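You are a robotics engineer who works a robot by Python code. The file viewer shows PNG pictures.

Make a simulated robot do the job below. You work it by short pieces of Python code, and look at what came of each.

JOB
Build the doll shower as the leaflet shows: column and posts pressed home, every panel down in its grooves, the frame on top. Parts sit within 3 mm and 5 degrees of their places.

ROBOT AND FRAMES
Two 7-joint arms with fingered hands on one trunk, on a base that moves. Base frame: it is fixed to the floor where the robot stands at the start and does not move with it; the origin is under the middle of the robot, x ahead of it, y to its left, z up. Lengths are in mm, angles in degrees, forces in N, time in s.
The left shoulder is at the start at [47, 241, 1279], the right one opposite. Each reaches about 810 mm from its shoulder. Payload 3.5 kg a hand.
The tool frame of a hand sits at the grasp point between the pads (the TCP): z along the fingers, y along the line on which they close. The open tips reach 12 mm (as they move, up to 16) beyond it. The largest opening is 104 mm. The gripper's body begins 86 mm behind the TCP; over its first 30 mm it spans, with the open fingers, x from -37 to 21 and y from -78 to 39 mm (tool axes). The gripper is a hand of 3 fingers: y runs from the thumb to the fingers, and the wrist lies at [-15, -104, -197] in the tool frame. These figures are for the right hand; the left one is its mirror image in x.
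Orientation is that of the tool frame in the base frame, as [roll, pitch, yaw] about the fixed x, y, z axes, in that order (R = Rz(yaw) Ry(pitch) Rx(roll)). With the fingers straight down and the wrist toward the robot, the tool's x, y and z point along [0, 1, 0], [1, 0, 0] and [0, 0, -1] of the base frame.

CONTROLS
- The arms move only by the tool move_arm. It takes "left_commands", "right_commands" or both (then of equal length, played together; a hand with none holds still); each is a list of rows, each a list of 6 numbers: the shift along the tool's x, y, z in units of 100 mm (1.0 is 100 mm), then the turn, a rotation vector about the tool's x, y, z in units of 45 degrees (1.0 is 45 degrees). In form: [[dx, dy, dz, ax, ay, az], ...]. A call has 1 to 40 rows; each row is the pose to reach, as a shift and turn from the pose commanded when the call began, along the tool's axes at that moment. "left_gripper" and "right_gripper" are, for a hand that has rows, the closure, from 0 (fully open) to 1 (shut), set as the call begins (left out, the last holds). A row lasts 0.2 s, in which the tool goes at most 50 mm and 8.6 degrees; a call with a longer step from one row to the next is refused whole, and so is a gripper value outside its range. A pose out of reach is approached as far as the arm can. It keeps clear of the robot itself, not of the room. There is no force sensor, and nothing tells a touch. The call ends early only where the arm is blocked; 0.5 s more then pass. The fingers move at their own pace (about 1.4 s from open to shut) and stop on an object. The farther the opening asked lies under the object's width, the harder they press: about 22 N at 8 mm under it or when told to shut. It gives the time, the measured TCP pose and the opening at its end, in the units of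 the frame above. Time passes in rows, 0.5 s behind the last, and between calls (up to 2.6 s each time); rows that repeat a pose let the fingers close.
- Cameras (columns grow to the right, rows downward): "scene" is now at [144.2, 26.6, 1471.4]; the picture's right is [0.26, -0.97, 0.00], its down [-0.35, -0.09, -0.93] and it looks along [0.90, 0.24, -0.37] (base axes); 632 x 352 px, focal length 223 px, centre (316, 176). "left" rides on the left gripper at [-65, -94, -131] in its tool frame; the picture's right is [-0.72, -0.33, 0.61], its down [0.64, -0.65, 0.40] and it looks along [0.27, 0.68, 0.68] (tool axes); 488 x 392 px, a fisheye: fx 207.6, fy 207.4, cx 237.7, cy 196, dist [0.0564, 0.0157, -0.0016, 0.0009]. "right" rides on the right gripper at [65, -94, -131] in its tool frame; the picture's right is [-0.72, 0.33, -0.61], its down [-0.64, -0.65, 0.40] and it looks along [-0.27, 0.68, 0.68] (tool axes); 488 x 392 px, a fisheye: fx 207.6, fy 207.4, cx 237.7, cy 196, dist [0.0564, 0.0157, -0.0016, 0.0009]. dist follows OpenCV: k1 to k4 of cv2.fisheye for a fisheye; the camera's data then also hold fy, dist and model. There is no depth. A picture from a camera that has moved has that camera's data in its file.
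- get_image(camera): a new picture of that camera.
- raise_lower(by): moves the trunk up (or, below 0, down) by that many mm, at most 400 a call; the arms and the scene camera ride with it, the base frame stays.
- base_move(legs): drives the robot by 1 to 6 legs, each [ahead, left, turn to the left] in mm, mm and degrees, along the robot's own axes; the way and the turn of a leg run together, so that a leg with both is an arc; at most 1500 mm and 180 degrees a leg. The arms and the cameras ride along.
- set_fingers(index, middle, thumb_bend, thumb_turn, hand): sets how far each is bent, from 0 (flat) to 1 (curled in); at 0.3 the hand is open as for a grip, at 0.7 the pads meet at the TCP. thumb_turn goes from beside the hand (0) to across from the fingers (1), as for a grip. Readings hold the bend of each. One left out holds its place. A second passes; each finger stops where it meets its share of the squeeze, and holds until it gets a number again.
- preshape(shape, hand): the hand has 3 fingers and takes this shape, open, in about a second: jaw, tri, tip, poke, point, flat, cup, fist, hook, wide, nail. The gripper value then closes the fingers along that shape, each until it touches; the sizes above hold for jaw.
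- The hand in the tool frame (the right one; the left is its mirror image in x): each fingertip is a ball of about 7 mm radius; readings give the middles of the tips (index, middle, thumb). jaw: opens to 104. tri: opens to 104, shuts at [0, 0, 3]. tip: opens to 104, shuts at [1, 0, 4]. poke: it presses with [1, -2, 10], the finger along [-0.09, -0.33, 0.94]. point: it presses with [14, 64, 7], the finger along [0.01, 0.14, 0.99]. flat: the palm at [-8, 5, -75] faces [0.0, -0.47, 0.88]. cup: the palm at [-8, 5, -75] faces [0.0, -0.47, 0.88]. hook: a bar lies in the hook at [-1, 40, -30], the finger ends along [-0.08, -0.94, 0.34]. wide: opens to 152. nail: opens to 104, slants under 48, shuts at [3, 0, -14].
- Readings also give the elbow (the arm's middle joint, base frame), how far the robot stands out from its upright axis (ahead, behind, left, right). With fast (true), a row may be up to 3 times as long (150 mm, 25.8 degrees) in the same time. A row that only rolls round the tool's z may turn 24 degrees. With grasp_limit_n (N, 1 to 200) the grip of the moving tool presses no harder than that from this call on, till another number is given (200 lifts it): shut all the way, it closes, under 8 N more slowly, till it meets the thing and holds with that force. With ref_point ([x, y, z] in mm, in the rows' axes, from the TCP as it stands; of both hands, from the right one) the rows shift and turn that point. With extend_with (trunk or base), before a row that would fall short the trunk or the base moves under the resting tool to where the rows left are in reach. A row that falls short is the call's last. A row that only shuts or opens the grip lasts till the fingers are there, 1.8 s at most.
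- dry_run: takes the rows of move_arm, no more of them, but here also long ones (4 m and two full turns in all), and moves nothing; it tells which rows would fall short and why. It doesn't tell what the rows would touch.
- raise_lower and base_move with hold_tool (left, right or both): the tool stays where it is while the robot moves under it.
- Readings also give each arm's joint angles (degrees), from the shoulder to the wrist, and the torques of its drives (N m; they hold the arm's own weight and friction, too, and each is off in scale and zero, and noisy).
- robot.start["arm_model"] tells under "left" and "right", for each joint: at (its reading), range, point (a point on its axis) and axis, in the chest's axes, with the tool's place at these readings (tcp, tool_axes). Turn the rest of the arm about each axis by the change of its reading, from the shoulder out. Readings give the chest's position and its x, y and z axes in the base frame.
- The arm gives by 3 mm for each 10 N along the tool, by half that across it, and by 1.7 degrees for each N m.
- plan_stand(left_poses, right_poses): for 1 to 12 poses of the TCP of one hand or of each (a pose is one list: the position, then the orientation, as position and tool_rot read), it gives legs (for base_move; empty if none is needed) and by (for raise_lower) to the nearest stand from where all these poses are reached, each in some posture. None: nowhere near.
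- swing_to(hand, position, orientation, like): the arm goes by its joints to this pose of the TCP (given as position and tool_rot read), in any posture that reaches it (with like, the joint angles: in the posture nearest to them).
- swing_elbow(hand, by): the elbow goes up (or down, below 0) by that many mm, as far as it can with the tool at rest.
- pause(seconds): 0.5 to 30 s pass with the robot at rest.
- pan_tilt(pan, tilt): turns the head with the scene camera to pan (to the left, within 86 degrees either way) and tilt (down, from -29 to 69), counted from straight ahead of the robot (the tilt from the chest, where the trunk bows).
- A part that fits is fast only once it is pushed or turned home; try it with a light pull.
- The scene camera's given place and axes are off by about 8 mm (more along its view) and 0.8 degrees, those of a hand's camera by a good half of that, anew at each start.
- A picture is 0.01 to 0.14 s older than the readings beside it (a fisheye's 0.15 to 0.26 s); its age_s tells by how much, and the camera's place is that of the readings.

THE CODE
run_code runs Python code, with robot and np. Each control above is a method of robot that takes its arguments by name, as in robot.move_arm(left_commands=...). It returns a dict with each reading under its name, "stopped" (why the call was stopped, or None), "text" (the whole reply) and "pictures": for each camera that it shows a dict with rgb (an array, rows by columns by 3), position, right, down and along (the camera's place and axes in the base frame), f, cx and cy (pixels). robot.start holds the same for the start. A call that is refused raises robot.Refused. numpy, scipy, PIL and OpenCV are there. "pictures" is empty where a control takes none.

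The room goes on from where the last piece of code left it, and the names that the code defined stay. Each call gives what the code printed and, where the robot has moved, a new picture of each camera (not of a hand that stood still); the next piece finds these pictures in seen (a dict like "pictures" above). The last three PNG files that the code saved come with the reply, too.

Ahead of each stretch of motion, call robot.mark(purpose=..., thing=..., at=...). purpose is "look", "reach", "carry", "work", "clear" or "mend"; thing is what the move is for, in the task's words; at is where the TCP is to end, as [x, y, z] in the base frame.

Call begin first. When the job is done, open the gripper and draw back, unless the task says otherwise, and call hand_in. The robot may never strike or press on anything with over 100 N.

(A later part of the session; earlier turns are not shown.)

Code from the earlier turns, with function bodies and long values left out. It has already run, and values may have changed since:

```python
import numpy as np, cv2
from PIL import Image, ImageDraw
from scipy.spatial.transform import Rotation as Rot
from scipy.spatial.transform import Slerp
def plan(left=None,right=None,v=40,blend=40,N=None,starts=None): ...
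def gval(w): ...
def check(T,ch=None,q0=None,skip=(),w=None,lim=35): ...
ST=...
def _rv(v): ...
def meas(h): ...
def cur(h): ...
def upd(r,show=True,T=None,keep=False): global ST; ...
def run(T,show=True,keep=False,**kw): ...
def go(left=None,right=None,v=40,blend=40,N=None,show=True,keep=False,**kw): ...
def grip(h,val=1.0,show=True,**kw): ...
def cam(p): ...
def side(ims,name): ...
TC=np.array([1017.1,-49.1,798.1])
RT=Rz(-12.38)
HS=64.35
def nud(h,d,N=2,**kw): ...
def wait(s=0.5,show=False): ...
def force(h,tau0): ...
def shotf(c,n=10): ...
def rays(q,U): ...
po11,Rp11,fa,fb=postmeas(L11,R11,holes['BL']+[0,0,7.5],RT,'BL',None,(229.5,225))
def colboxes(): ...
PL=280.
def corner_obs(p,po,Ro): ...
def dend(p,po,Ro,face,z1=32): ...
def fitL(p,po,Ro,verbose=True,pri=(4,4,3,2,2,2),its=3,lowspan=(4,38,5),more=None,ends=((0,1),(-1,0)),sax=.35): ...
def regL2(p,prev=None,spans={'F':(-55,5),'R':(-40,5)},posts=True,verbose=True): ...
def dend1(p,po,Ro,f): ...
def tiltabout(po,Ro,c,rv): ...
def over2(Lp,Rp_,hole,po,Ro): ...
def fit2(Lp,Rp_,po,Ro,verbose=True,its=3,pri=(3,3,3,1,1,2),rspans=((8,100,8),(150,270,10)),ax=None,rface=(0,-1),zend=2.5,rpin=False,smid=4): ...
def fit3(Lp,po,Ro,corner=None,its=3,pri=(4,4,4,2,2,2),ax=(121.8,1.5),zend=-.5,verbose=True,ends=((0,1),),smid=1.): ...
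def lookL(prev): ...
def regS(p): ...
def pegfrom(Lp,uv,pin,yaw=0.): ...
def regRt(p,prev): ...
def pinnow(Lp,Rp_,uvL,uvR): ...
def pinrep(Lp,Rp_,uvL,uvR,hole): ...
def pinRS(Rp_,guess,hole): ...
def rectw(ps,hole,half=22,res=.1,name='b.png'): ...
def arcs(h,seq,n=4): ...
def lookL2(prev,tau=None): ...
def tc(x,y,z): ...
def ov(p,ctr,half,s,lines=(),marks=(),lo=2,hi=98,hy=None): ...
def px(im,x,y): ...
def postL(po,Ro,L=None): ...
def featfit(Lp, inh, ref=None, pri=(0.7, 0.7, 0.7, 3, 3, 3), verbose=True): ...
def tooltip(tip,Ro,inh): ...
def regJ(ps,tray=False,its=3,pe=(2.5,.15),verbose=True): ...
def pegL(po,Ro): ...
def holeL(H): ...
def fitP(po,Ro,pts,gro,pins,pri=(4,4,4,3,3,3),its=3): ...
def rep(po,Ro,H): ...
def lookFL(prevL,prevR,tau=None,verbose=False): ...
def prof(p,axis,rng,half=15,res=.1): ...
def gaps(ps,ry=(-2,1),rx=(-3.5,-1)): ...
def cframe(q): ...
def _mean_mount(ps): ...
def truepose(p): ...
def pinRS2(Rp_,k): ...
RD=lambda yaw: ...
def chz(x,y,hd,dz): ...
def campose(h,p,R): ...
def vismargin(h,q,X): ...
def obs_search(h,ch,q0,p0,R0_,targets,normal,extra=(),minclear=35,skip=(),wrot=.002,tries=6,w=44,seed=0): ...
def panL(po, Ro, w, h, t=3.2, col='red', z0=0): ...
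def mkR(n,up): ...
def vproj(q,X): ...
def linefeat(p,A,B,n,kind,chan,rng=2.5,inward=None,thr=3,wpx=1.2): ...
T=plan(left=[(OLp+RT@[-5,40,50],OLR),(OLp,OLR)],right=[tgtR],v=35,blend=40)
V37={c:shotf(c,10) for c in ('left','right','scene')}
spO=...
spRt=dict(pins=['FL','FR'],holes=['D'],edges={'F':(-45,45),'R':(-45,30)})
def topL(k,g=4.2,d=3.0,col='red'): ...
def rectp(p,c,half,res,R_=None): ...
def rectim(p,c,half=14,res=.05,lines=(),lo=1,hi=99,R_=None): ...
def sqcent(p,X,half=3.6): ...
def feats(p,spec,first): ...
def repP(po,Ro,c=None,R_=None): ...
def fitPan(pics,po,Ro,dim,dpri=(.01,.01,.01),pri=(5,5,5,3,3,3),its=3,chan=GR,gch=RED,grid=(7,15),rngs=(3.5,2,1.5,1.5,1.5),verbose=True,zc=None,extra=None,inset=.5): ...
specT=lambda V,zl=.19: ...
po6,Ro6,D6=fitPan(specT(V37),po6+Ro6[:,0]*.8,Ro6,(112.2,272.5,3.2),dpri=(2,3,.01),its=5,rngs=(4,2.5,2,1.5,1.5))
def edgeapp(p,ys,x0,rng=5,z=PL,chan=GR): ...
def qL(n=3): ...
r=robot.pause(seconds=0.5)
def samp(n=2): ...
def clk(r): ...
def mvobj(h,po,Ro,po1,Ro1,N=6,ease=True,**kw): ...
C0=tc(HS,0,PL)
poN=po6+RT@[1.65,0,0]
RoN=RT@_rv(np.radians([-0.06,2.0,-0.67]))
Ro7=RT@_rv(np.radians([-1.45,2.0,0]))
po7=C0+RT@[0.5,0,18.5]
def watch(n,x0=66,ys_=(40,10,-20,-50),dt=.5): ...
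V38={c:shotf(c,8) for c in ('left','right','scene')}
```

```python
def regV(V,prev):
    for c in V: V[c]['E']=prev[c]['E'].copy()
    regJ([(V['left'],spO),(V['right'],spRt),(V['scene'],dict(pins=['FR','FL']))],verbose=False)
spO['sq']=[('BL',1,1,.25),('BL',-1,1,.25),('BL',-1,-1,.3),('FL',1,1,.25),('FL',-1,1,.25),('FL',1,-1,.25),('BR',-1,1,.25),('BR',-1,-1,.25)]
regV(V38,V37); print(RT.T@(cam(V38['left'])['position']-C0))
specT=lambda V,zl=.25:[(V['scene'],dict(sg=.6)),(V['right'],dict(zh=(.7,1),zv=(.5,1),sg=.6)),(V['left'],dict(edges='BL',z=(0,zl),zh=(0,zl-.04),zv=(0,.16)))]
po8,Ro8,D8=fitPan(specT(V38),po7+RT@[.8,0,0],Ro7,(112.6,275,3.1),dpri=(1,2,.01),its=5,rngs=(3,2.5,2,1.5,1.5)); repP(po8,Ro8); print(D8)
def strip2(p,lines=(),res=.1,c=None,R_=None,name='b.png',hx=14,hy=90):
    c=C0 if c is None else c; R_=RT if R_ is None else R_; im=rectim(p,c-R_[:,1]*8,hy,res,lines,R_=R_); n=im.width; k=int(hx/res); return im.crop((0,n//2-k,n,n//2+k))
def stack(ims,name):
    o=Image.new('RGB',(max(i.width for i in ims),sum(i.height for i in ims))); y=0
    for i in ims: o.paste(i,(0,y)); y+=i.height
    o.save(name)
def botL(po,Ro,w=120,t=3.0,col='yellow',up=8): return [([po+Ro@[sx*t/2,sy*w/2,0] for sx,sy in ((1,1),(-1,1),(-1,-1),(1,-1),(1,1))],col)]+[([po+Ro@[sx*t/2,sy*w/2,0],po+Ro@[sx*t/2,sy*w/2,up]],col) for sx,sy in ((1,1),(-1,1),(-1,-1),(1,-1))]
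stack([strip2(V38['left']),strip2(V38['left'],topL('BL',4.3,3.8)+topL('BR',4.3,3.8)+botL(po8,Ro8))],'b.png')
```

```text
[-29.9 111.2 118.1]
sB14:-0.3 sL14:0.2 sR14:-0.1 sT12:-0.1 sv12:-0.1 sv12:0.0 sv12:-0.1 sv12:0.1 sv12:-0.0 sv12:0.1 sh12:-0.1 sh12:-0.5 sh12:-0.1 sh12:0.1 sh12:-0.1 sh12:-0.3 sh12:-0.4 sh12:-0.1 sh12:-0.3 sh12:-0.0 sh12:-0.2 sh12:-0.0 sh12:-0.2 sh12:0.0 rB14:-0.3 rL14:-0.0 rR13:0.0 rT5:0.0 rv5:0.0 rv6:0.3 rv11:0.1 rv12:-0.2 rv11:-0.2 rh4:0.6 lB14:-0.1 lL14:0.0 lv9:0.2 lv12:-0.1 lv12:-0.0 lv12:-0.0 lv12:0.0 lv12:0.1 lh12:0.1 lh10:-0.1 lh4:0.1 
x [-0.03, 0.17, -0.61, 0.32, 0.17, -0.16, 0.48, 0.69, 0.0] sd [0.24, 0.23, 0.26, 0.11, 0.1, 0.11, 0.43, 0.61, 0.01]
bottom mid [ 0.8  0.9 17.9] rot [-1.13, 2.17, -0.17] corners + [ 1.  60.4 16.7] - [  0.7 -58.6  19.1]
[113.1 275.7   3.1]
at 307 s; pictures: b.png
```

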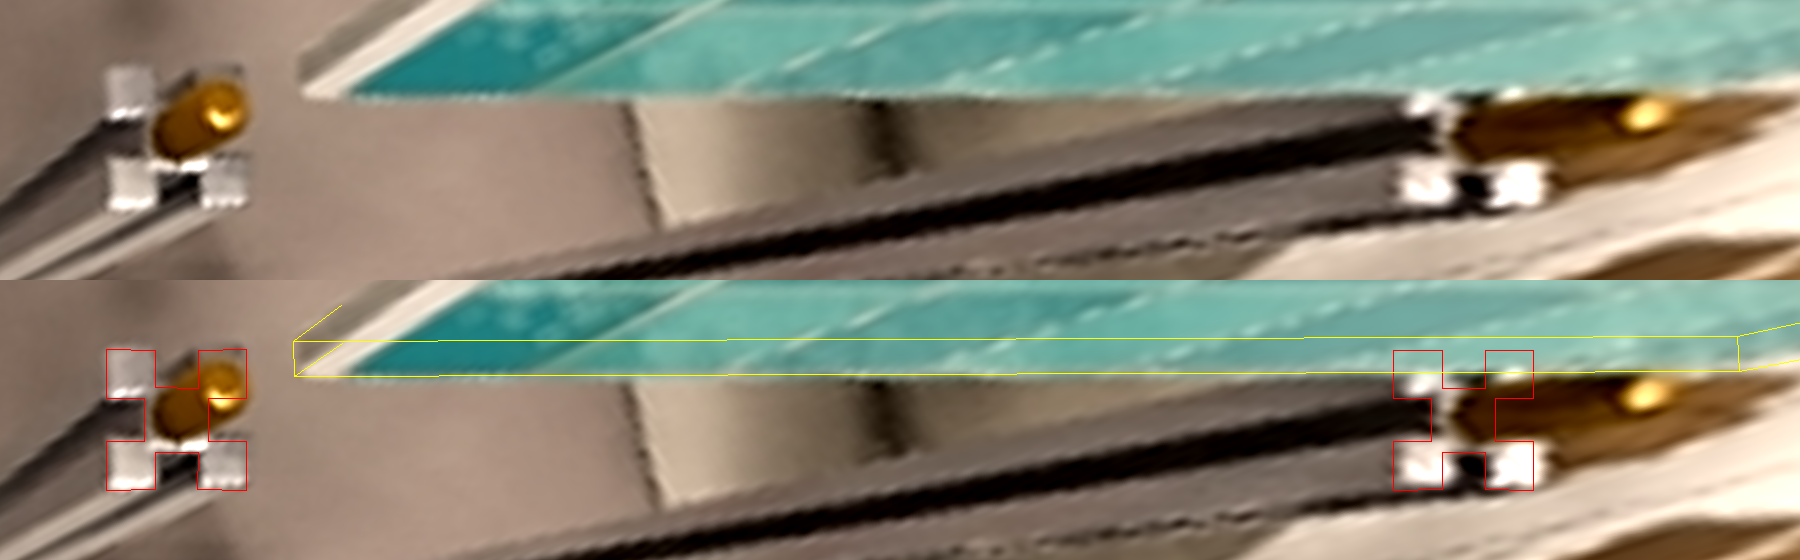

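```python
Ro9=RT@_rv(np.radians([-1.13,2.17,0.0])); po9=C0+RT@[0,-0.3,3.5]
mvobj('right',po8+RT@[.05,0,0],Ro8,po9,Ro9,N=7)
SW=watch(5,x0=63.5,ys_=(45,15,-15,-40))
V39={c:shotf(c,8) for c in ('left','right','scene')}; regV(V39,V38)
po9m,Ro9m,_=fitPan(specT(V39,.3),po9,Ro9,D8,its=5,rngs=(3,2.5,2,1.5,1.5)); repP(po9m,Ro9m)
stack([strip2(V39['left']),strip2(V39['left'],topL('BL',4.3,3.8)+topL('BR',4.3,3.8)+botL(po9m,Ro9m,119.3))],'b.png')
```

```text
309.30 [64.5, 64.46, 64.74, 64.77]
309.79 [63.59, 63.56, 63.85, 63.8]
310.27 [62.74, 62.67, 62.98, 62.82]
310.80 [63.3, 63.3, 63.52, 63.5]
311.29 [63.84, 63.88, 64.1, 64.14]
sB14:-0.3 sL14:0.0 sR14:-0.3 sT12:0.1 sv12:-0.3 sv12:-0.2 sv12:-0.2 sv12:-0.2 sv12:-0.2 sv12:-0.0 sh12:-0.1 sh12:-0.4 sh12:0.0 sh12:-0.1 sh12:-0.2 sh12:-0.1 sh12:-0.1 sh12:-0.2 sh12:-0.3 sh12:-0.0 sh12:-0.2 sh12:0.1 sh12:0.1 sh12:0.1 rB14:-0.3 rL14:0.2 rR13:0.1 rT5:-0.0 rv5:0.2 rv6:0.4 rv11:0.0 rv12:-0.0 rv12:0.0 rh4:0.2 lB14:-0.0 lL14:0.0 lv11:0.3 lv12:-0.1 lv12:-0.0 lv12:-0.1 lv12:0.0 lv12:-0.1 lh12:0.1 lh11:-0.1 lh9:0.0 
x [-0.1, -0.32, 0.08, 0.14, -0.14, -0.15, 0.0, 0.0, 0.0] sd [0.21, 0.2, 0.28, 0.1, 0.07, 0.09, 0.01, 0.01, 0.01]
bottom mid [ 0.2 -0.3  3.6] rot [-0.99, 2.03, -0.15] corners + [ 0.4 59.2  2.5] - [  0.1 -59.8   4.6]
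at 312 s; pictures: scene, right, b.png
```

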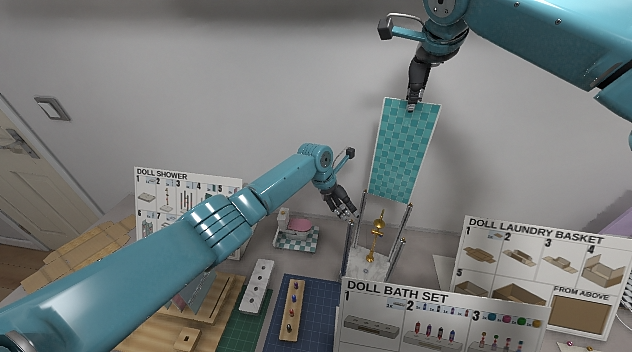

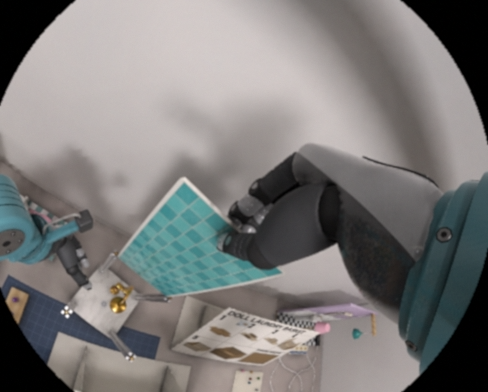

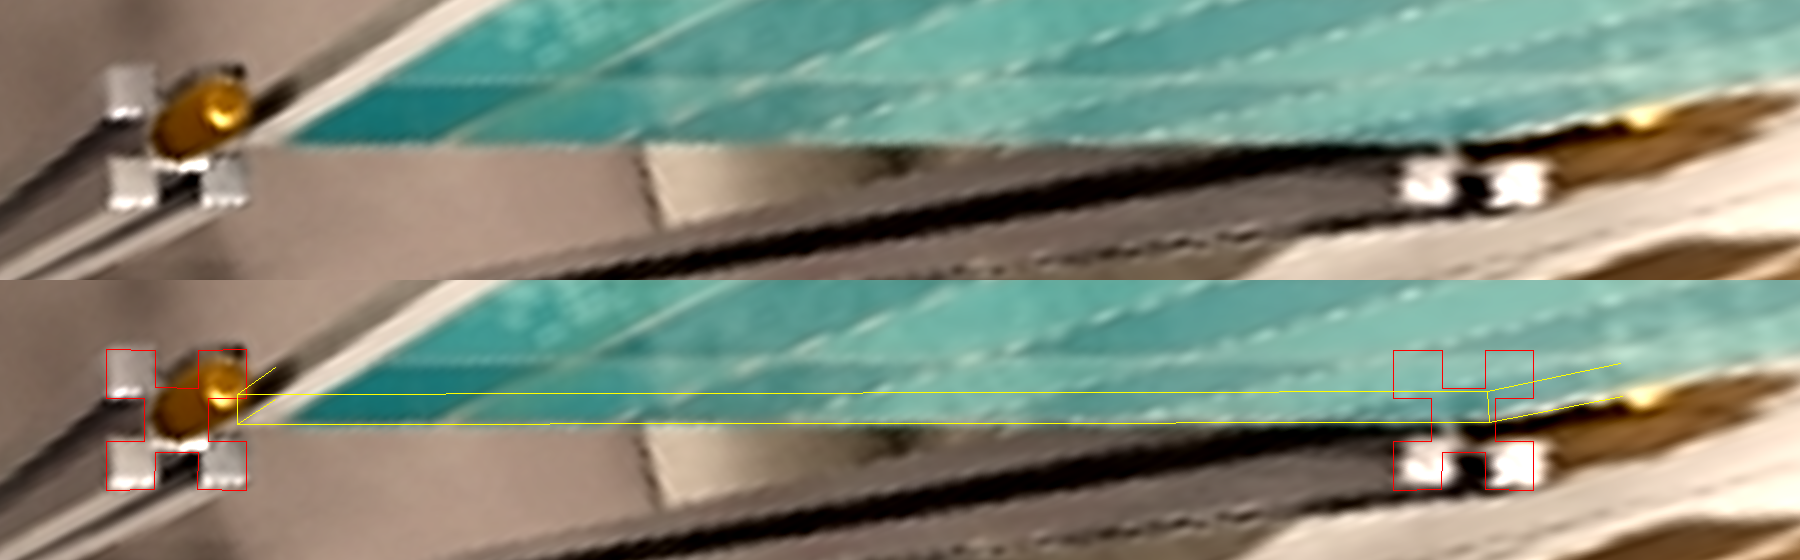

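```python
SW=watch(3,x0=63.5,ys_=(45,15,-15,-40))
mean_=np.mean([s[1][0] for s in SW]); print(mean_)
tauR=np.array(ST['right_joint torques'])
poN=po9m+RT@[-0.4,0,0]
Ro10=RT@_rv(np.radians([-0.8,2.03,0.03])); po10=C0+RT@[0.05,-0.2,-6.5]
if abs(mean_-63.45)<0.3:
    mvobj('right',poN,Ro9m,po10,Ro10,N=7); wait()
    print('F',force('right',tauR),ST['right_fingertips'])
    V40={c:shotf(c,8) for c in ('left','right','scene')}; spO2=dict(spO); spO2['sq']=spO['sq'][:6]
    for c in V40: V40[c]['E']=V39[c]['E'].copy()
    regJ([(V40['left'],spO2),(V40['right'],spRt),(V40['scene'],dict(pins=['FR','FL']))],verbose=False)
    po10m,Ro10m,_=fitPan(specT(V40,.3),po10,Ro10,D8,its=5,rngs=(5,3,2,1.5,1.5)); repP(po10m,Ro10m)
    stack([strip2(V39['left']),strip2(V40['left']),strip2(V40['left'],topL('BL',4.3,3.8)+topL('BR',4.3,3.8)+botL(po10m,Ro10m,119.3))],'b.png')
```

```text
311.77 [63.7, 63.67, 63.9, 63.95]
312.30 [63.23, 63.21, 63.43, 63.42]
312.79 [63.36, 63.28, 63.6, 63.45]
63.42996744033231
F [0.4 0.4 0.1] [[6.4, 6.0, 4.5], [-9.8, 5.4, 3.9], [1.5, -8.1, 1.0]]
sB14:-0.2 sL14:0.2 sR14:-0.2 sT12:0.1 sv12:-0.2 sv12:-0.0 sv12:-0.1 sv12:0.0 sv12:0.0 sv12:0.1 sh12:-0.2 sh12:-0.3 sh12:-0.2 sh12:0.1 sh12:0.1 sh11:0.0 sh12:-0.3 sh12:0.1 sh12:-0.3 sh12:0.0 sh12:-0.3 sh12:0.1 sh12:0.2 sh12:0.1 rB14:-0.5 rL14:0.2 rR14:-0.2 rT5:-0.4 rv4:0.5 rv4:0.4 rv11:-0.1 rv12:-0.1 rv12:0.1 rh4:-0.2 lB14:-0.2 lL14:0.0 lv11:0.2 lv12:0.0 lv11:0.0 lv12:-0.0 lv12:-0.0 lv12:-0.0 lh12:0.1 lh11:-0.1 lh11:0.2 
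x [-0.31, -0.14, 0.64, -0.31, -0.22, 0.04, 0.0, -0.0, 0.0] sd [0.22, 0.2, 0.31, 0.11, 0.08, 0.09, 0.01, 0.01, 0.01]
bottom mid [ 0.3 -1.1 -5.9] rot [-1.11, 1.81, 0.07] corners + [ 0.2 58.4 -7. ] - [  0.4 -60.6  -4.7]
at 315 s; pictures: scene, right, b.png
```

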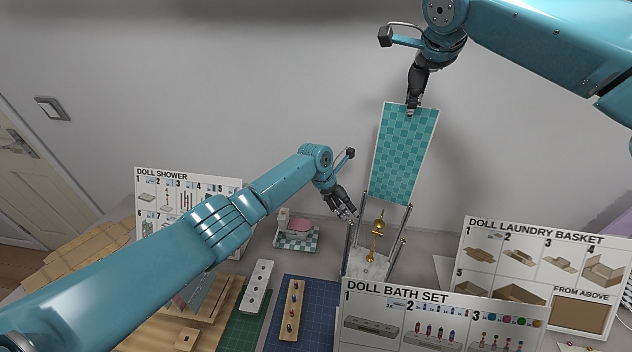

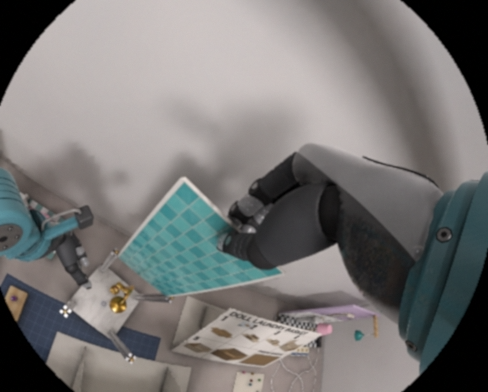

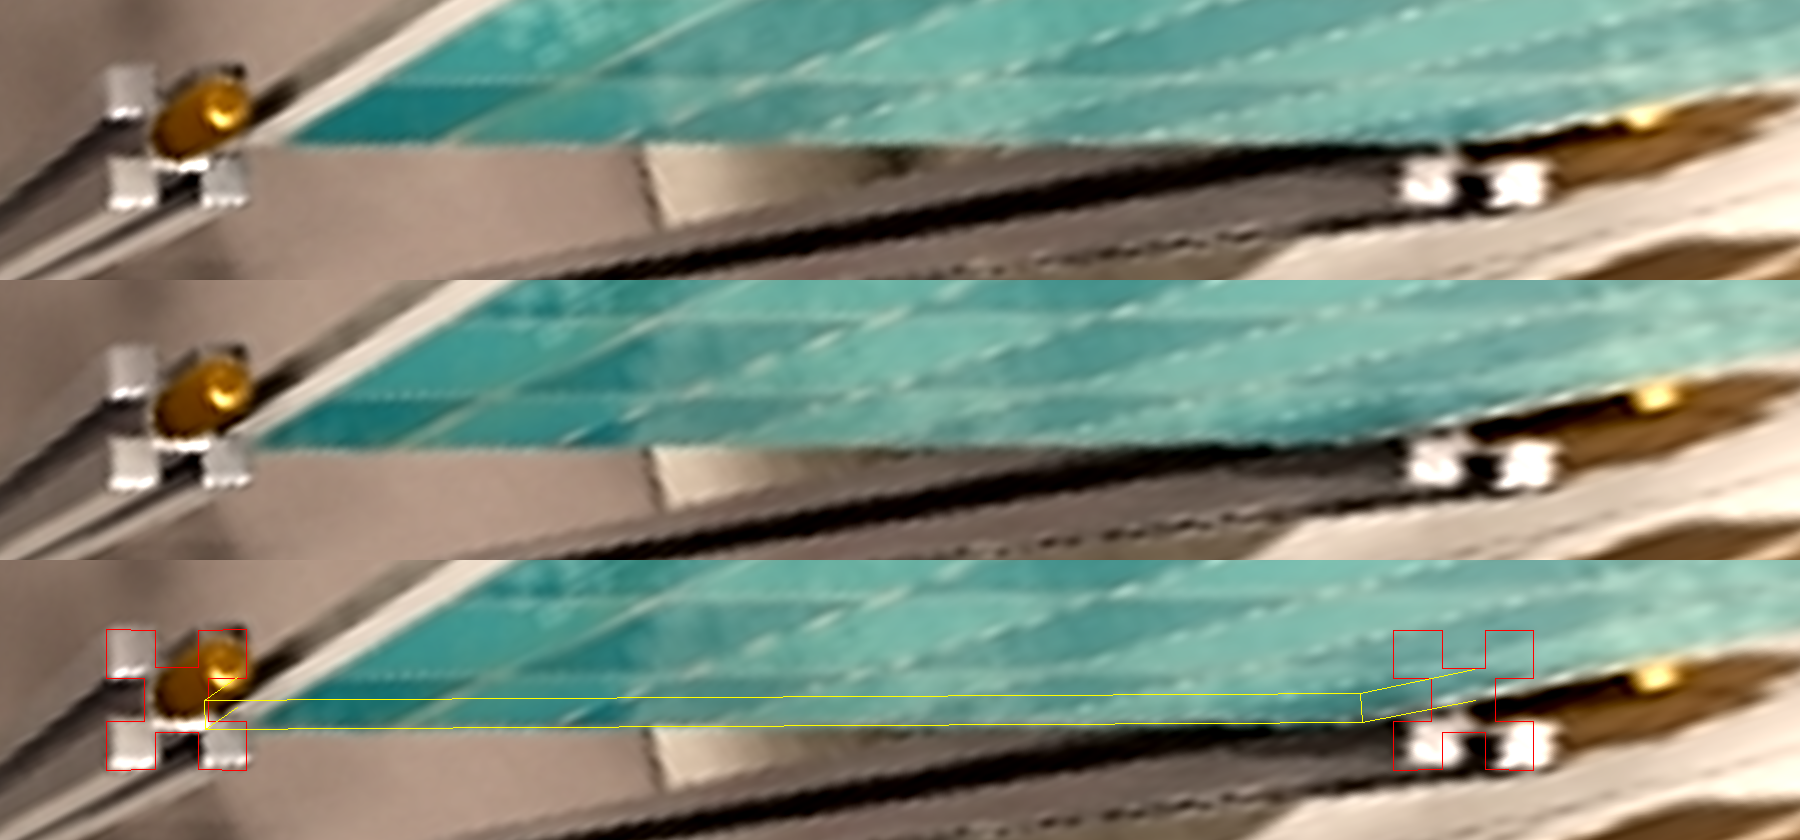

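```python
def objpath(h,seq):
    """seq of (po,Ro,N): rows that take the held thing through these poses, starting from the first"""
    p,R=cur(h); p0,R0_=seq[0][:2]; rows=[]
    for (pa,Ra_,_),(pb,Rb__,N) in zip(seq[:-1],seq[1:]):
        sl=Slerp([0,1],Rot.from_matrix([Ra_,Rb__]))
        for t in np.arange(1,N+1)/N:
            D=sl(t).as_matrix()@R0_.T; rows.append((pa*(1-t)+pb*t+D@(p-p0),D@R))
    return rows
rows=objpath('right',[(po10m,Ro10m,0),(C0+RT@[0,-0.5,-18],RT@_rv(np.radians([-.3,.8,0])),3),(C0+RT@[0,-0.3,-40],RT,3),(C0+RT@[0,-0.3,-90],RT,4)])
pl0,Rl0=cur('left'); OL2=tc(-25,175,280)
Tl=plan(left=[(pl0+RT@[-5,45,20],Rl0),(OL2,Rl0)],N=len(rows),blend=30); T={'left':Tl['left'],'right':rows}; check(T,lim=30,w={'left':44,'right':3})
robot.mark(purpose='carry',thing='teal back wall down the back grooves',at=list(map(float,rows[-1][0])))
run(T,show=False,keep=True); print('F',force('right',tauR),ST['right_fingertips']); wait()
V41={c:shotf(c,6) for c in ('left','right','scene')}
for c in V41: V41[c]['E']=V40[c]['E'].copy()
regJ([(V41['left'],dict(pins=['FL','FR','BL'],holes=['D'],sh=.8)),(V41['scene'],dict(pins=['FR','FL']))],verbose=False)
po11,Ro11,_=fitPan([(V41['scene'],dict(z=(.35,1),edges='LRT')),(V41['left'],dict(edges='L',z=(.35,.7),zh=(.3,.6)))],C0+RT@[0,-0.3,-90],RT,D8,its=4,rngs=(4,3,2,1.5,1.5)); repP(po11,Ro11)
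ov(V41['left'],C0-[0,0,30],100,5,panL(po11,Ro11,*D8)).save('a.png')
```

```text
left rows 10 ikerr 0.0 limit margin (24, 2) q [60.0, 16.0, -40.0, 59.0, 56.0, -90.0, 80.0] elbow [ 760.5  330.4 1232.8] {}
right rows 10 ikerr 0.0 limit margin (30, 6) q [100.0, 17.0, -87.0, 73.0, 59.0, -81.0, 67.0] elbow [ 792.4 -275.4 1409.3] {}
arm-arm 141
Traceback (most recent call last):
  File "code256", line 13, in <module>
    run(T,show=False,keep=True); print('F',force('right',tauR),ST['right_fingertips']); wait()
    ~~~^^^^^^^^^^^^^^^^^^^^^^^^
TypeError: 'list' object is not callable
at 315 s; pictures: none, as the robot has not moved
```

```python
import ast
myrows=rows
for nm in ['lib','lib2','lib3','lib4','lib5','lib6','lib7','lib8','lib9','lib10']:
    src=globals()[nm]
    if not isinstance(src,str): print(nm,type(src)); continue
    for node in ast.parse(src).body:
        if isinstance(node,ast.FunctionDef):
            if not callable(globals().get(node.name)): print('LOST',nm,node.name)
            if node.name in ('rows','run','go','cur','upd','plan','grip','gval','spheres'): print('#',nm); print(ast.get_source_segment(src,node))
```

```text
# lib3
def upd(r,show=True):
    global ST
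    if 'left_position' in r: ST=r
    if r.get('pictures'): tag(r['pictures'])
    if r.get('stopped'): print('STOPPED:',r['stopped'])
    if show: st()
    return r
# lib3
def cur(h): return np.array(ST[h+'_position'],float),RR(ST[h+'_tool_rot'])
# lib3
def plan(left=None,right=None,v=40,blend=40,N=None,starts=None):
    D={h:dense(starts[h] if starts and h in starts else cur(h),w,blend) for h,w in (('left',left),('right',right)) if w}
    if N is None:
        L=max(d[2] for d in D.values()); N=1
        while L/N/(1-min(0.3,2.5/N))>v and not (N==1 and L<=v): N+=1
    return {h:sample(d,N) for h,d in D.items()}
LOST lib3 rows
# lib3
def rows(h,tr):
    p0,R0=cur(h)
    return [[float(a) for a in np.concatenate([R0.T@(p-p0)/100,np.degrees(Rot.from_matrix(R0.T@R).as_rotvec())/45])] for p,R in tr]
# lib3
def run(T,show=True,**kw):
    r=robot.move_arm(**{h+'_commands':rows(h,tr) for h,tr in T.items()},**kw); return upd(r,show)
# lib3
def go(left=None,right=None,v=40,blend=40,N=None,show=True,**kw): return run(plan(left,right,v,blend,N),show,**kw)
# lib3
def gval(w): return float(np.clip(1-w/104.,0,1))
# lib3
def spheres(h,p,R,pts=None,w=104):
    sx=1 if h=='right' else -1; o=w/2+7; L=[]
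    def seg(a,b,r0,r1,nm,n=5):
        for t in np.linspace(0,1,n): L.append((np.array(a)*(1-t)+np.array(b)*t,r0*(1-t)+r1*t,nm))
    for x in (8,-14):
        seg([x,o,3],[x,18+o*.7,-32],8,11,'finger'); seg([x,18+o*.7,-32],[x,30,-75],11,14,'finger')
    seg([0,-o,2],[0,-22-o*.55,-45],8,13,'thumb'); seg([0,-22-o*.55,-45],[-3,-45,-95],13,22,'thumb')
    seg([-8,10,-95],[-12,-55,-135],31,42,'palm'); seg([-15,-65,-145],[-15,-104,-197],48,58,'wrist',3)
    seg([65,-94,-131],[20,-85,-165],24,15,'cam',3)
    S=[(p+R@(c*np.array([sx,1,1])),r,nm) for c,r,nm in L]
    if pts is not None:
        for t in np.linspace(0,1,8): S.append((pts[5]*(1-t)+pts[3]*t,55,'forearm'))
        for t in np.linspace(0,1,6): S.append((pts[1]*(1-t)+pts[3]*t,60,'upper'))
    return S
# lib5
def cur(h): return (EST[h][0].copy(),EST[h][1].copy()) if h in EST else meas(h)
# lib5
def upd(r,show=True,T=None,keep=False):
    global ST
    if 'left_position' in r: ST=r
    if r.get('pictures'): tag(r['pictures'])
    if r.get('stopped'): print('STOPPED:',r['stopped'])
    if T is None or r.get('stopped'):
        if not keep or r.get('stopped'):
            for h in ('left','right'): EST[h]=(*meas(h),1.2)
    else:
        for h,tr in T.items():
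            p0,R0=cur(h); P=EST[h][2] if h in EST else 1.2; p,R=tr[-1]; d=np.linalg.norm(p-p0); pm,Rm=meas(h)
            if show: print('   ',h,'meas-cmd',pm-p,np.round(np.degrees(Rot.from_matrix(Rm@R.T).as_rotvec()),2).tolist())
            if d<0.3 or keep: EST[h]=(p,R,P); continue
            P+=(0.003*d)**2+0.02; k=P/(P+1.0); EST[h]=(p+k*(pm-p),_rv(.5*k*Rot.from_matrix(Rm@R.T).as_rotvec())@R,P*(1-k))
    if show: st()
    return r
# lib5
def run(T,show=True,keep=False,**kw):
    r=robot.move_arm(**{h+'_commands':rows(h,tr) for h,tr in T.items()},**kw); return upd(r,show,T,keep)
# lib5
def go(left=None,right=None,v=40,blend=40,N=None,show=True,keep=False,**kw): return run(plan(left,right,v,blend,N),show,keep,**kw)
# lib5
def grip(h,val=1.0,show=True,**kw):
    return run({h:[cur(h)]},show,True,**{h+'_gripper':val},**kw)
at 315 s; pictures: none, as the robot has not moved
```

```python
def rows(h,tr):
    p0,R0=cur(h)
    return [[float(a) for a in np.concatenate([R0.T@(p-p0)/100,np.degrees(Rot.from_matrix(R0.T@R).as_rotvec())/45])] for p,R in tr]
run(T,show=False,keep=True); print('F',force('right',tauR),ST['right_fingertips']); wait()
V41={c:shotf(c,6) for c in ('left','right','scene')}
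for c in V41: V41[c]['E']=V40[c]['E'].copy()
regJ([(V41['left'],dict(pins=['FL','FR','BL'],holes=['D'],sh=.8)),(V41['scene'],dict(pins=['FR','FL']))],verbose=False)
po11,Ro11,_=fitPan([(V41['scene'],dict(z=(.35,1),edges='LRT')),(V41['left'],dict(edges='L',z=(.35,.7),zh=(.3,.6)))],C0+RT@[0,-0.3,-90],RT,D8,its=4,rngs=(4,3,2,1.5,1.5)); repP(po11,Ro11)
ov(V41['left'],C0-[0,0,30],100,5,panL(po11,Ro11,*D8)).save('a.png')
```

```text
F [-0.2  0.3  0.2] [[6.4, 6.0, 4.5], [-9.8, 5.4, 3.9], [1.5, -8.1, 1.0]]
sL14:0.1 sR14:-0.2 sT12:-0.1 sv12:-0.2 sv12:-0.1 sv12:-0.0 sv12:-0.0 sv12:-0.0 sv12:0.1 sh12:-0.1 sh12:-0.2 sh12:-0.1 sh12:-0.2 sh12:-0.1 sh12:-0.1 sh12:-0.1 sh12:0.3 sh11:-0.1 lL13:0.1 lv6:0.0 lv7:0.0 lv8:-0.0 lv9:0.2 lv10:-0.0 lv11:-0.0 lh11:0.0 lh9:0.4 lh9:-0.2 lh9:0.4 lh6:0.1 
x [-0.05, -0.14, -0.72, -0.15, 0.0, 0.07, -0.0, -0.0, 0.0] sd [0.11, 0.27, 0.23, 0.2, 0.15, 0.14, 0.01, 0.01, 0.01]
bottom mid [ -0.1  -0.8 -90.7] rot [-0.15, 0.0, 0.07] corners + [ -0.1  58.7 -90.9] - [  0.  -60.3 -90.6]
at 318 s; pictures: scene, right, left, a.png
```

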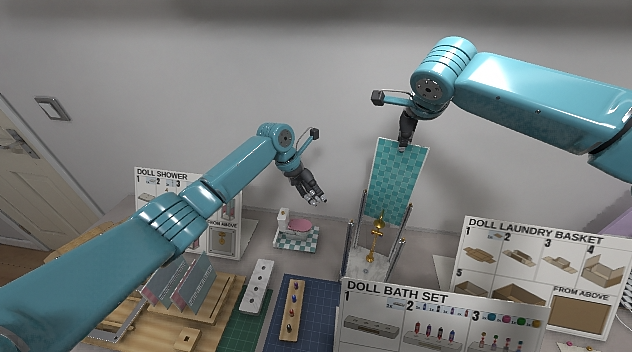

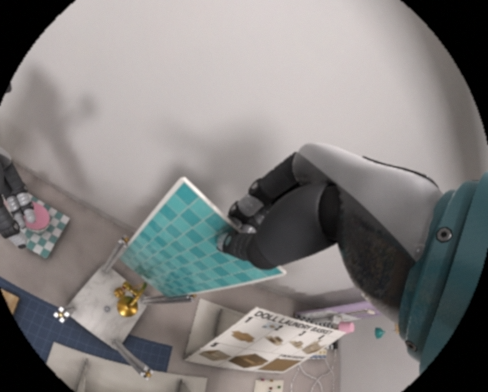

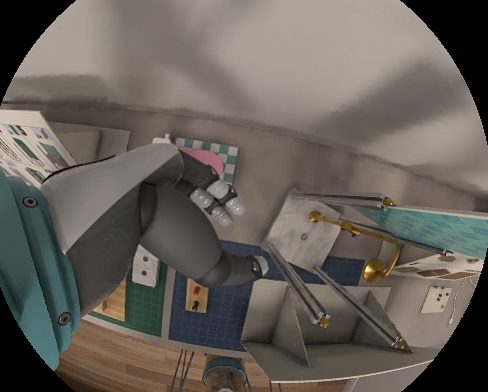

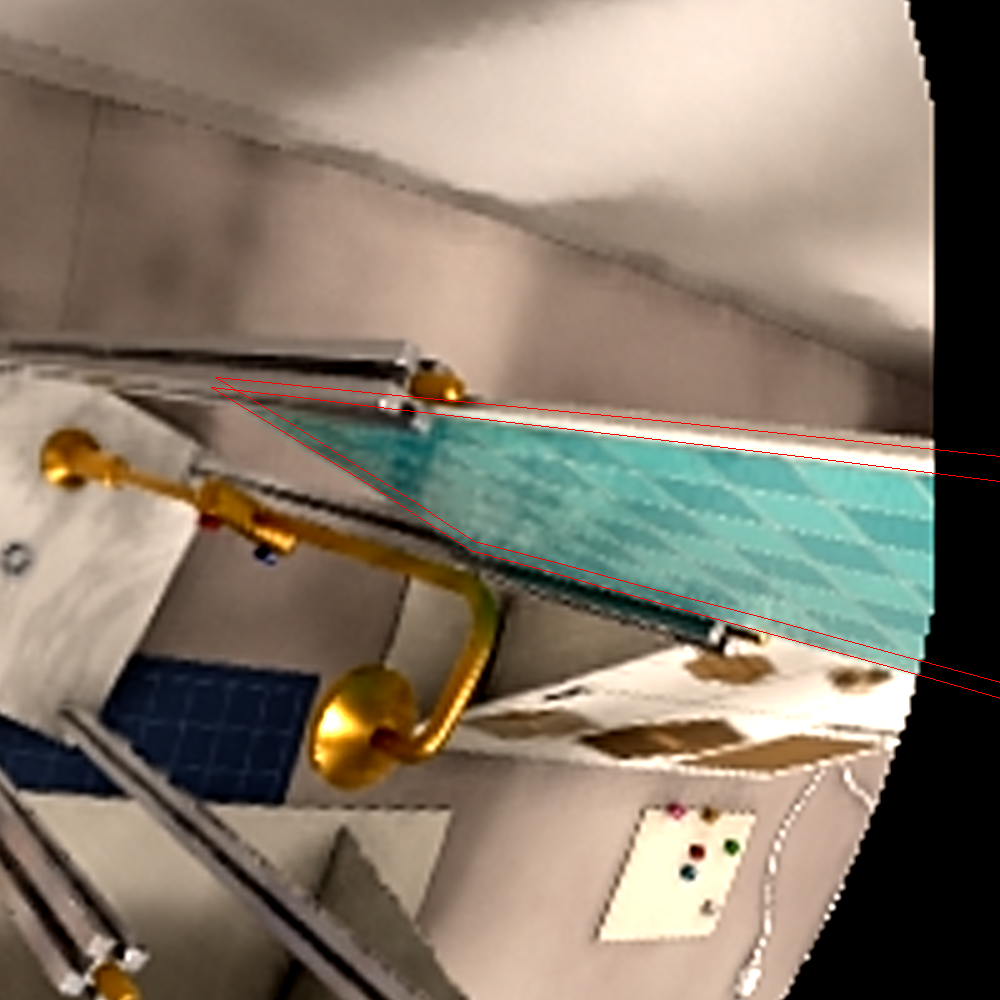

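```python
p,R=cur('right'); tg=p+RT@[0,0.3,-175.3]
T=plan(right=[(tg,R)],v=30); Tc=dict(T); Tc['left']=[cur('left')]*len(T['right']); check(Tc,lim=30,w={'left':44,'right':3})
robot.mark(purpose='carry',thing='teal back wall down the back grooves',at=list(map(float,tg)))
run(T,show=False,keep=True); print('F',force('right',tauR),ST['right_fingertips']); wait()
V42={c:shotf(c,6) for c in ('left','right','scene')}
for c in V42: V42[c]['E']=V41[c]['E'].copy()
regJ([(V42['left'],dict(pins=['FL','FR','BL'],holes=['D'],sh=.8)),(V42['scene'],dict(pins=['FR','FL']))],verbose=False)
print(RT.T@(meas('right')[0]-TC))
side([ov(V42['left'],C0-[0,0,10]+RT@[-20,0,0],70,7,panL(tc(HS,-.5,14),RT,*D8)),ov(V42['right'],C0+RT@[-20,0,-20],70,7,panL(tc(HS,-.5,14),RT,*D8))],'a.png')
```

```text
right rows 9 ikerr 0.0 limit margin (35, 6) q [83.0, 16.0, -95.0, 72.0, 45.0, -67.0, 77.0] elbow [ 791.1 -272.1 1321.1] {'coltube': (9, 'thumb', 8), 'colhead': (7, 'thumb', 8)}
left rows 9 ikerr 0.0 limit margin (26, 6) q [61.0, 16.0, -41.0, 59.0, 57.0, -89.0, 80.0] elbow [ 760.3  331.1 1235.4] {}
arm-arm 106
F [-3.1  2.4  0. ] [[6.4, 6.0, 4.5], [-9.8, 5.4, 3.9], [0.2, -7.7, 2.0]]
[ 61.7   0.4 282.3]
at 321 s; pictures: scene, right, a.png
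```

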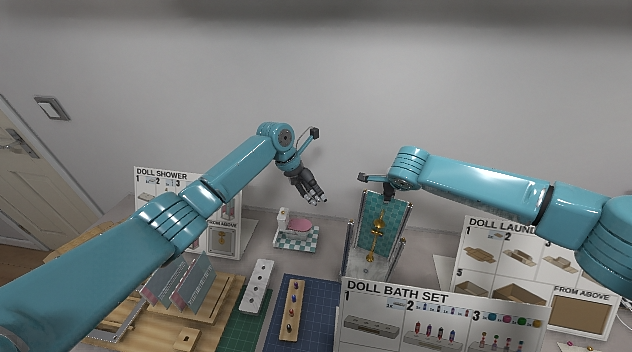

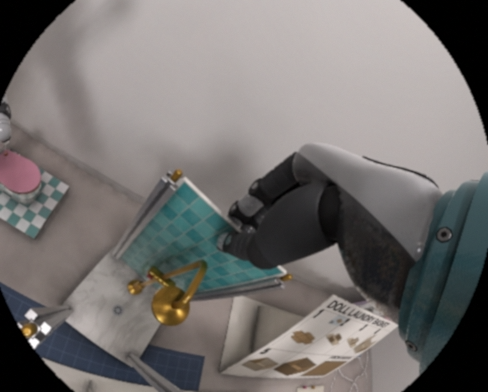

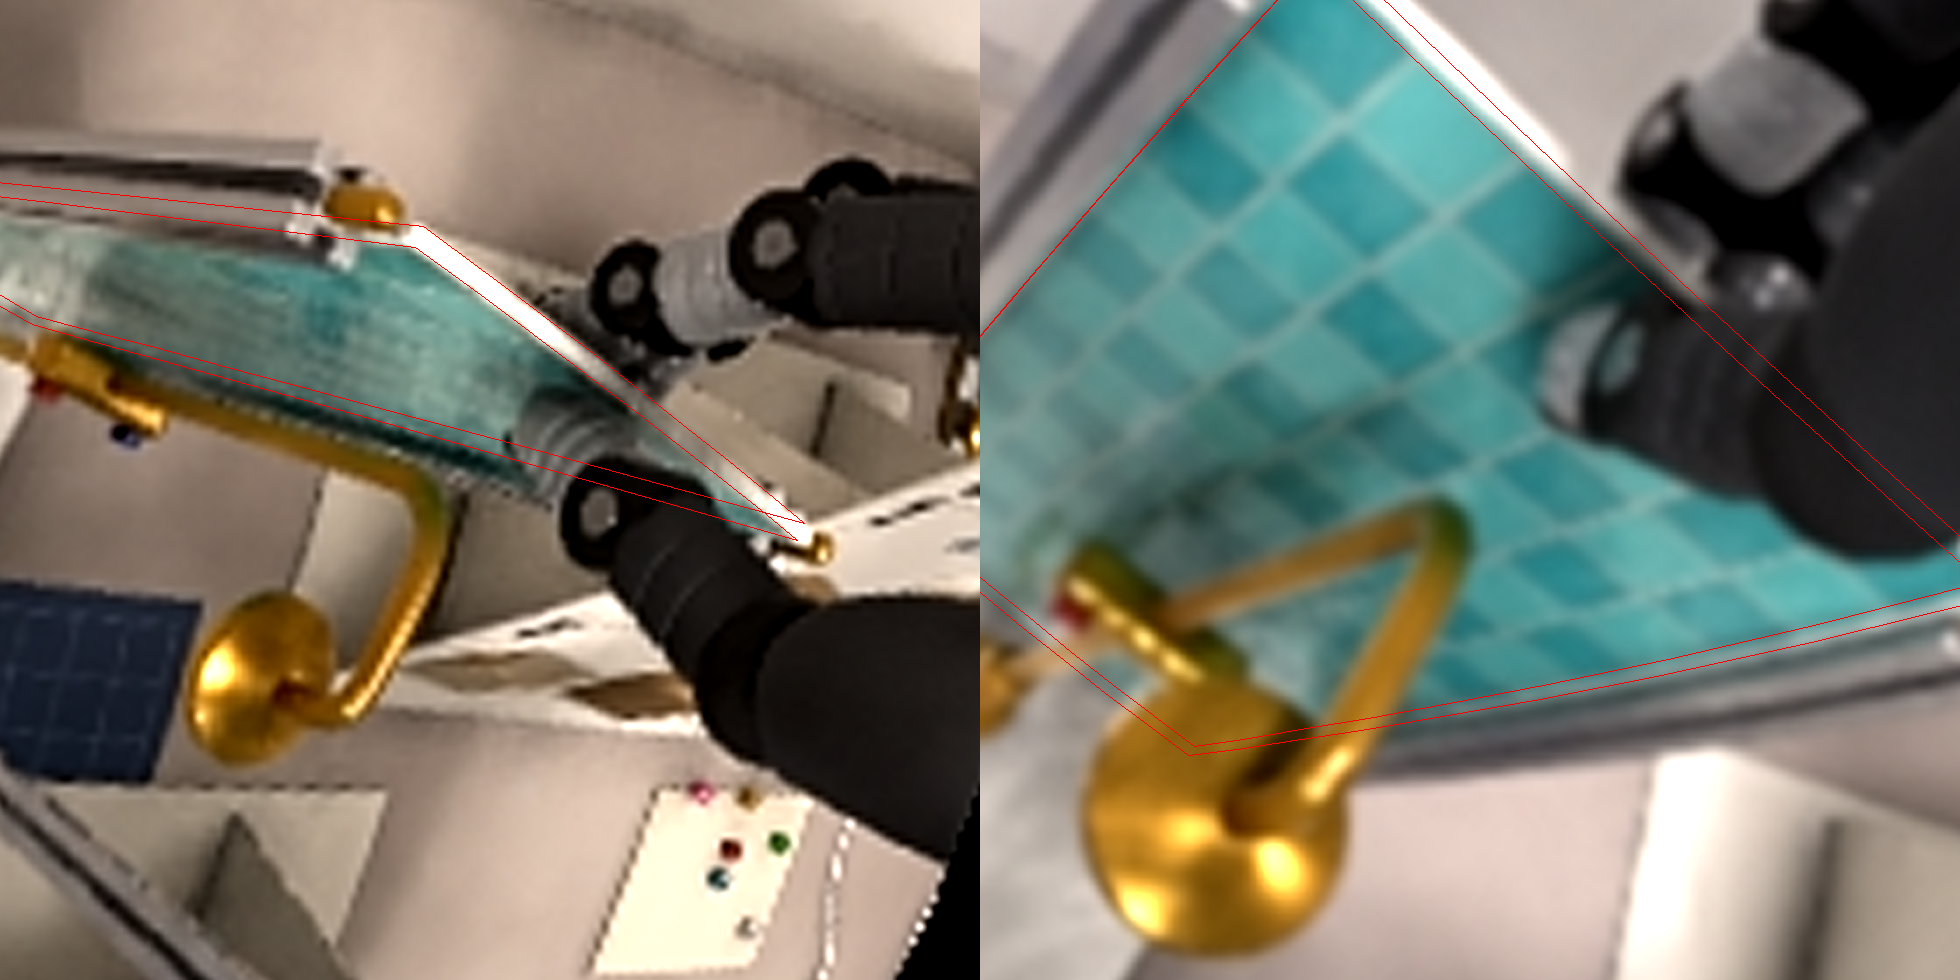

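```python
tauR=np.array(ST['right_joint torques'])
robot.mark(purpose='work',thing='seat the teal back wall on the tray',at=list(map(float,cur('right')[0]+[0,0,-16.5])))
nud('right',[0.5,0,-16.5],N=4,show=False); print('F',force('right',tauR),ST['right_fingertips']); wait()
V43={c:shotf(c,6) for c in ('left','right','scene')}
for c in V43: V43[c]['E']=V42[c]['E'].copy()
regJ([(V43['left'],dict(pins=['FL','FR','BL'],holes=['D'],sh=.8))],verbose=False)
side([ov(V43['left'],C0-[0,0,10]+RT@[-20,0,0],70,7,panL(tc(HS,-.5,0.3),RT,*D8)),ov(V43['right'],tc(HS,0,60),70,7)],'a.png')
```

```text
F [ 4.5  1.6 -8.4] [[6.4, 6.0, 4.5], [-9.8, 5.4, 3.9], [0.2, -7.7, 2.0]]
at 323 s; pictures: scene, right, a.png
```

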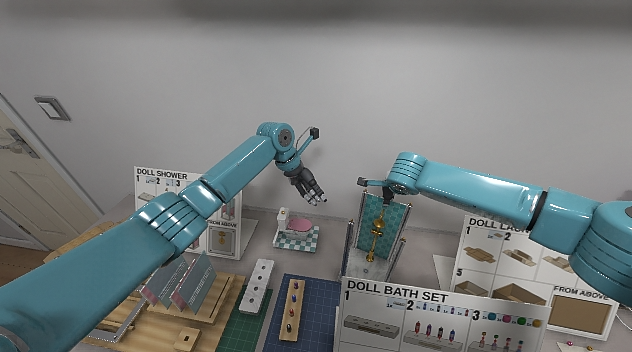

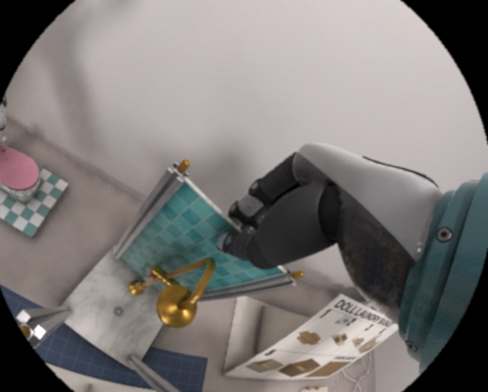

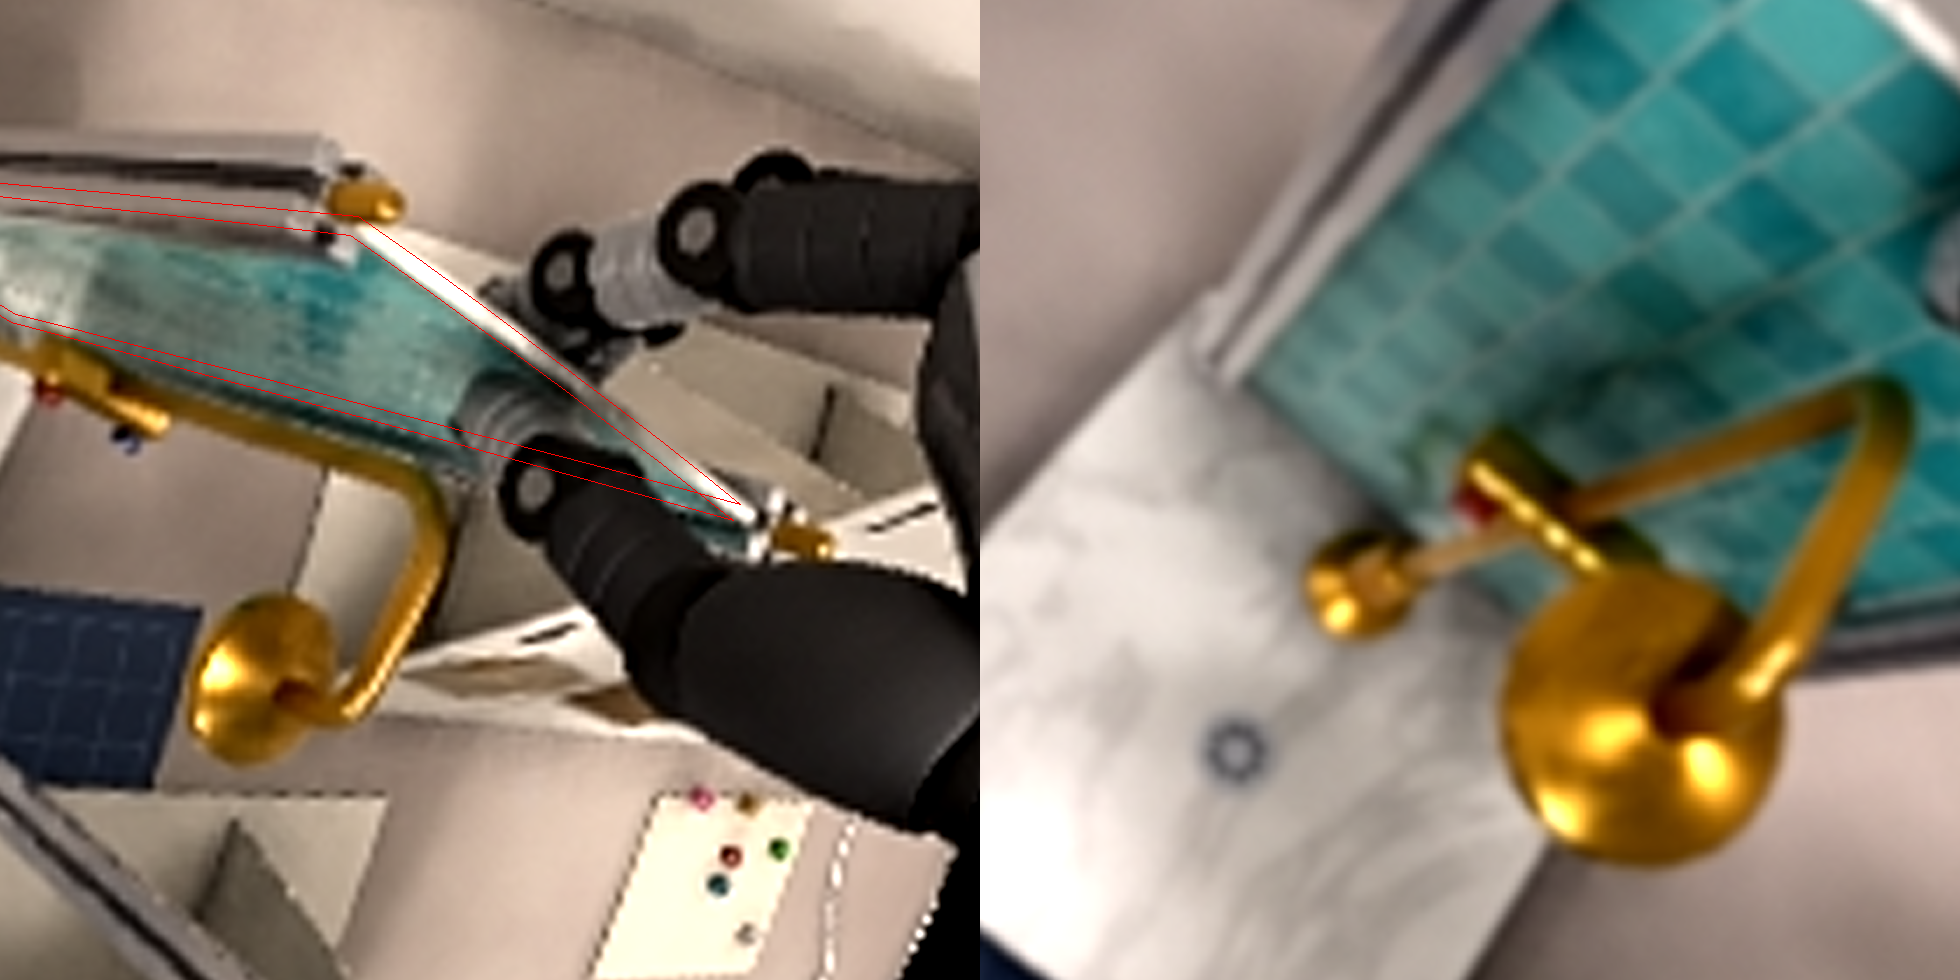

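```python
im=ov(V43['left'],C0-[0,0,10]+RT@[-20,0,0],70,7); q=cam(V43['left']); pt,Rt_=truepose(V43['right']); print(RT.T@(pt-TC))
def onplane(q,uv,P0,n):
    d=rays(q,np.array([uv]))[0]; return q['position']+d*((P0-q['position'])@n)/(d@n)
for nm,uv,xx in (('DIP',(565,275),14),('DIP out',(575,232),8),('PIP',(705,235),15),('PIP out',(712,183),8),('PIP2 out',(780,152),-9),('prox out',(900,182),6),('prox out2',(975,185),6),('thumbIP',(530,490),9),('thumb under',(640,680),0),('thumb under2',(900,835),0)):
    X=onplane(q,px(im,*uv),pt+Rt_[:,0]*xx,Rt_[:,0]); print(nm,Rt_.T@(X-pt))
robot.mark(purpose='clear',thing='teal back wall',at=list(map(float,cur('right')[0]+[0,0,60])))
nud('right',[0,0,2.5],N=1,show=False)
grip('right',gval(13),show=False); print(ST['right_gripper_width'],ST['right_fingertips'])
p,R=cur('right'); go(right=[(p+[0,0,55],R)],N=4,show=False,keep=True); wait()
V44={c:shotf(c,6) for c in ('left','right','scene')}; V44['left']['E']=V43['left']['E'].copy()
regJ([(V44['left'],dict(pins=['FL','FR','BL','BR'],holes=['D'],sh=.8))],verbose=True)
ov(V44['left'],C0-[0,0,10]+RT@[-20,0,0],80,9,panL(tc(HS,-.5,0.3),RT,*D8)).save('a.png')
```

```text
[ 67.9  -0.1 267.8]
DIP [ 14.   10.7 -10.7]
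DIP out [ 8.  19.3 -4.5]
PIP [ 15.   20.1 -34.2]
PIP out [  8.   30.1 -27.4]
PIP2 out [ -9.   42.1 -25.7]
prox out [  6.   34.2 -56.7]
prox out2 [  6.   34.9 -67.8]
thumbIP [  9.  -21.7 -15.6]
thumb under [  0.  -40.5 -41.6]
thumb under2 [  0.  -43.4 -86.4]
12.6 [[6.1, 13.1, 4.5], [-11.0, 12.6, 4.3], [0.3, -14.3, 3.1]]
left E [1.94, 1.36, 2.79, 0.07, -0.07, 0.09] pts [[-0.1, 0.2], [0.2, -0.4], [0.4, -0.5], [-5.5, 7.4], [0.4, -0.7]] lines []
at 326 s; pictures: scene, right, a.png
```

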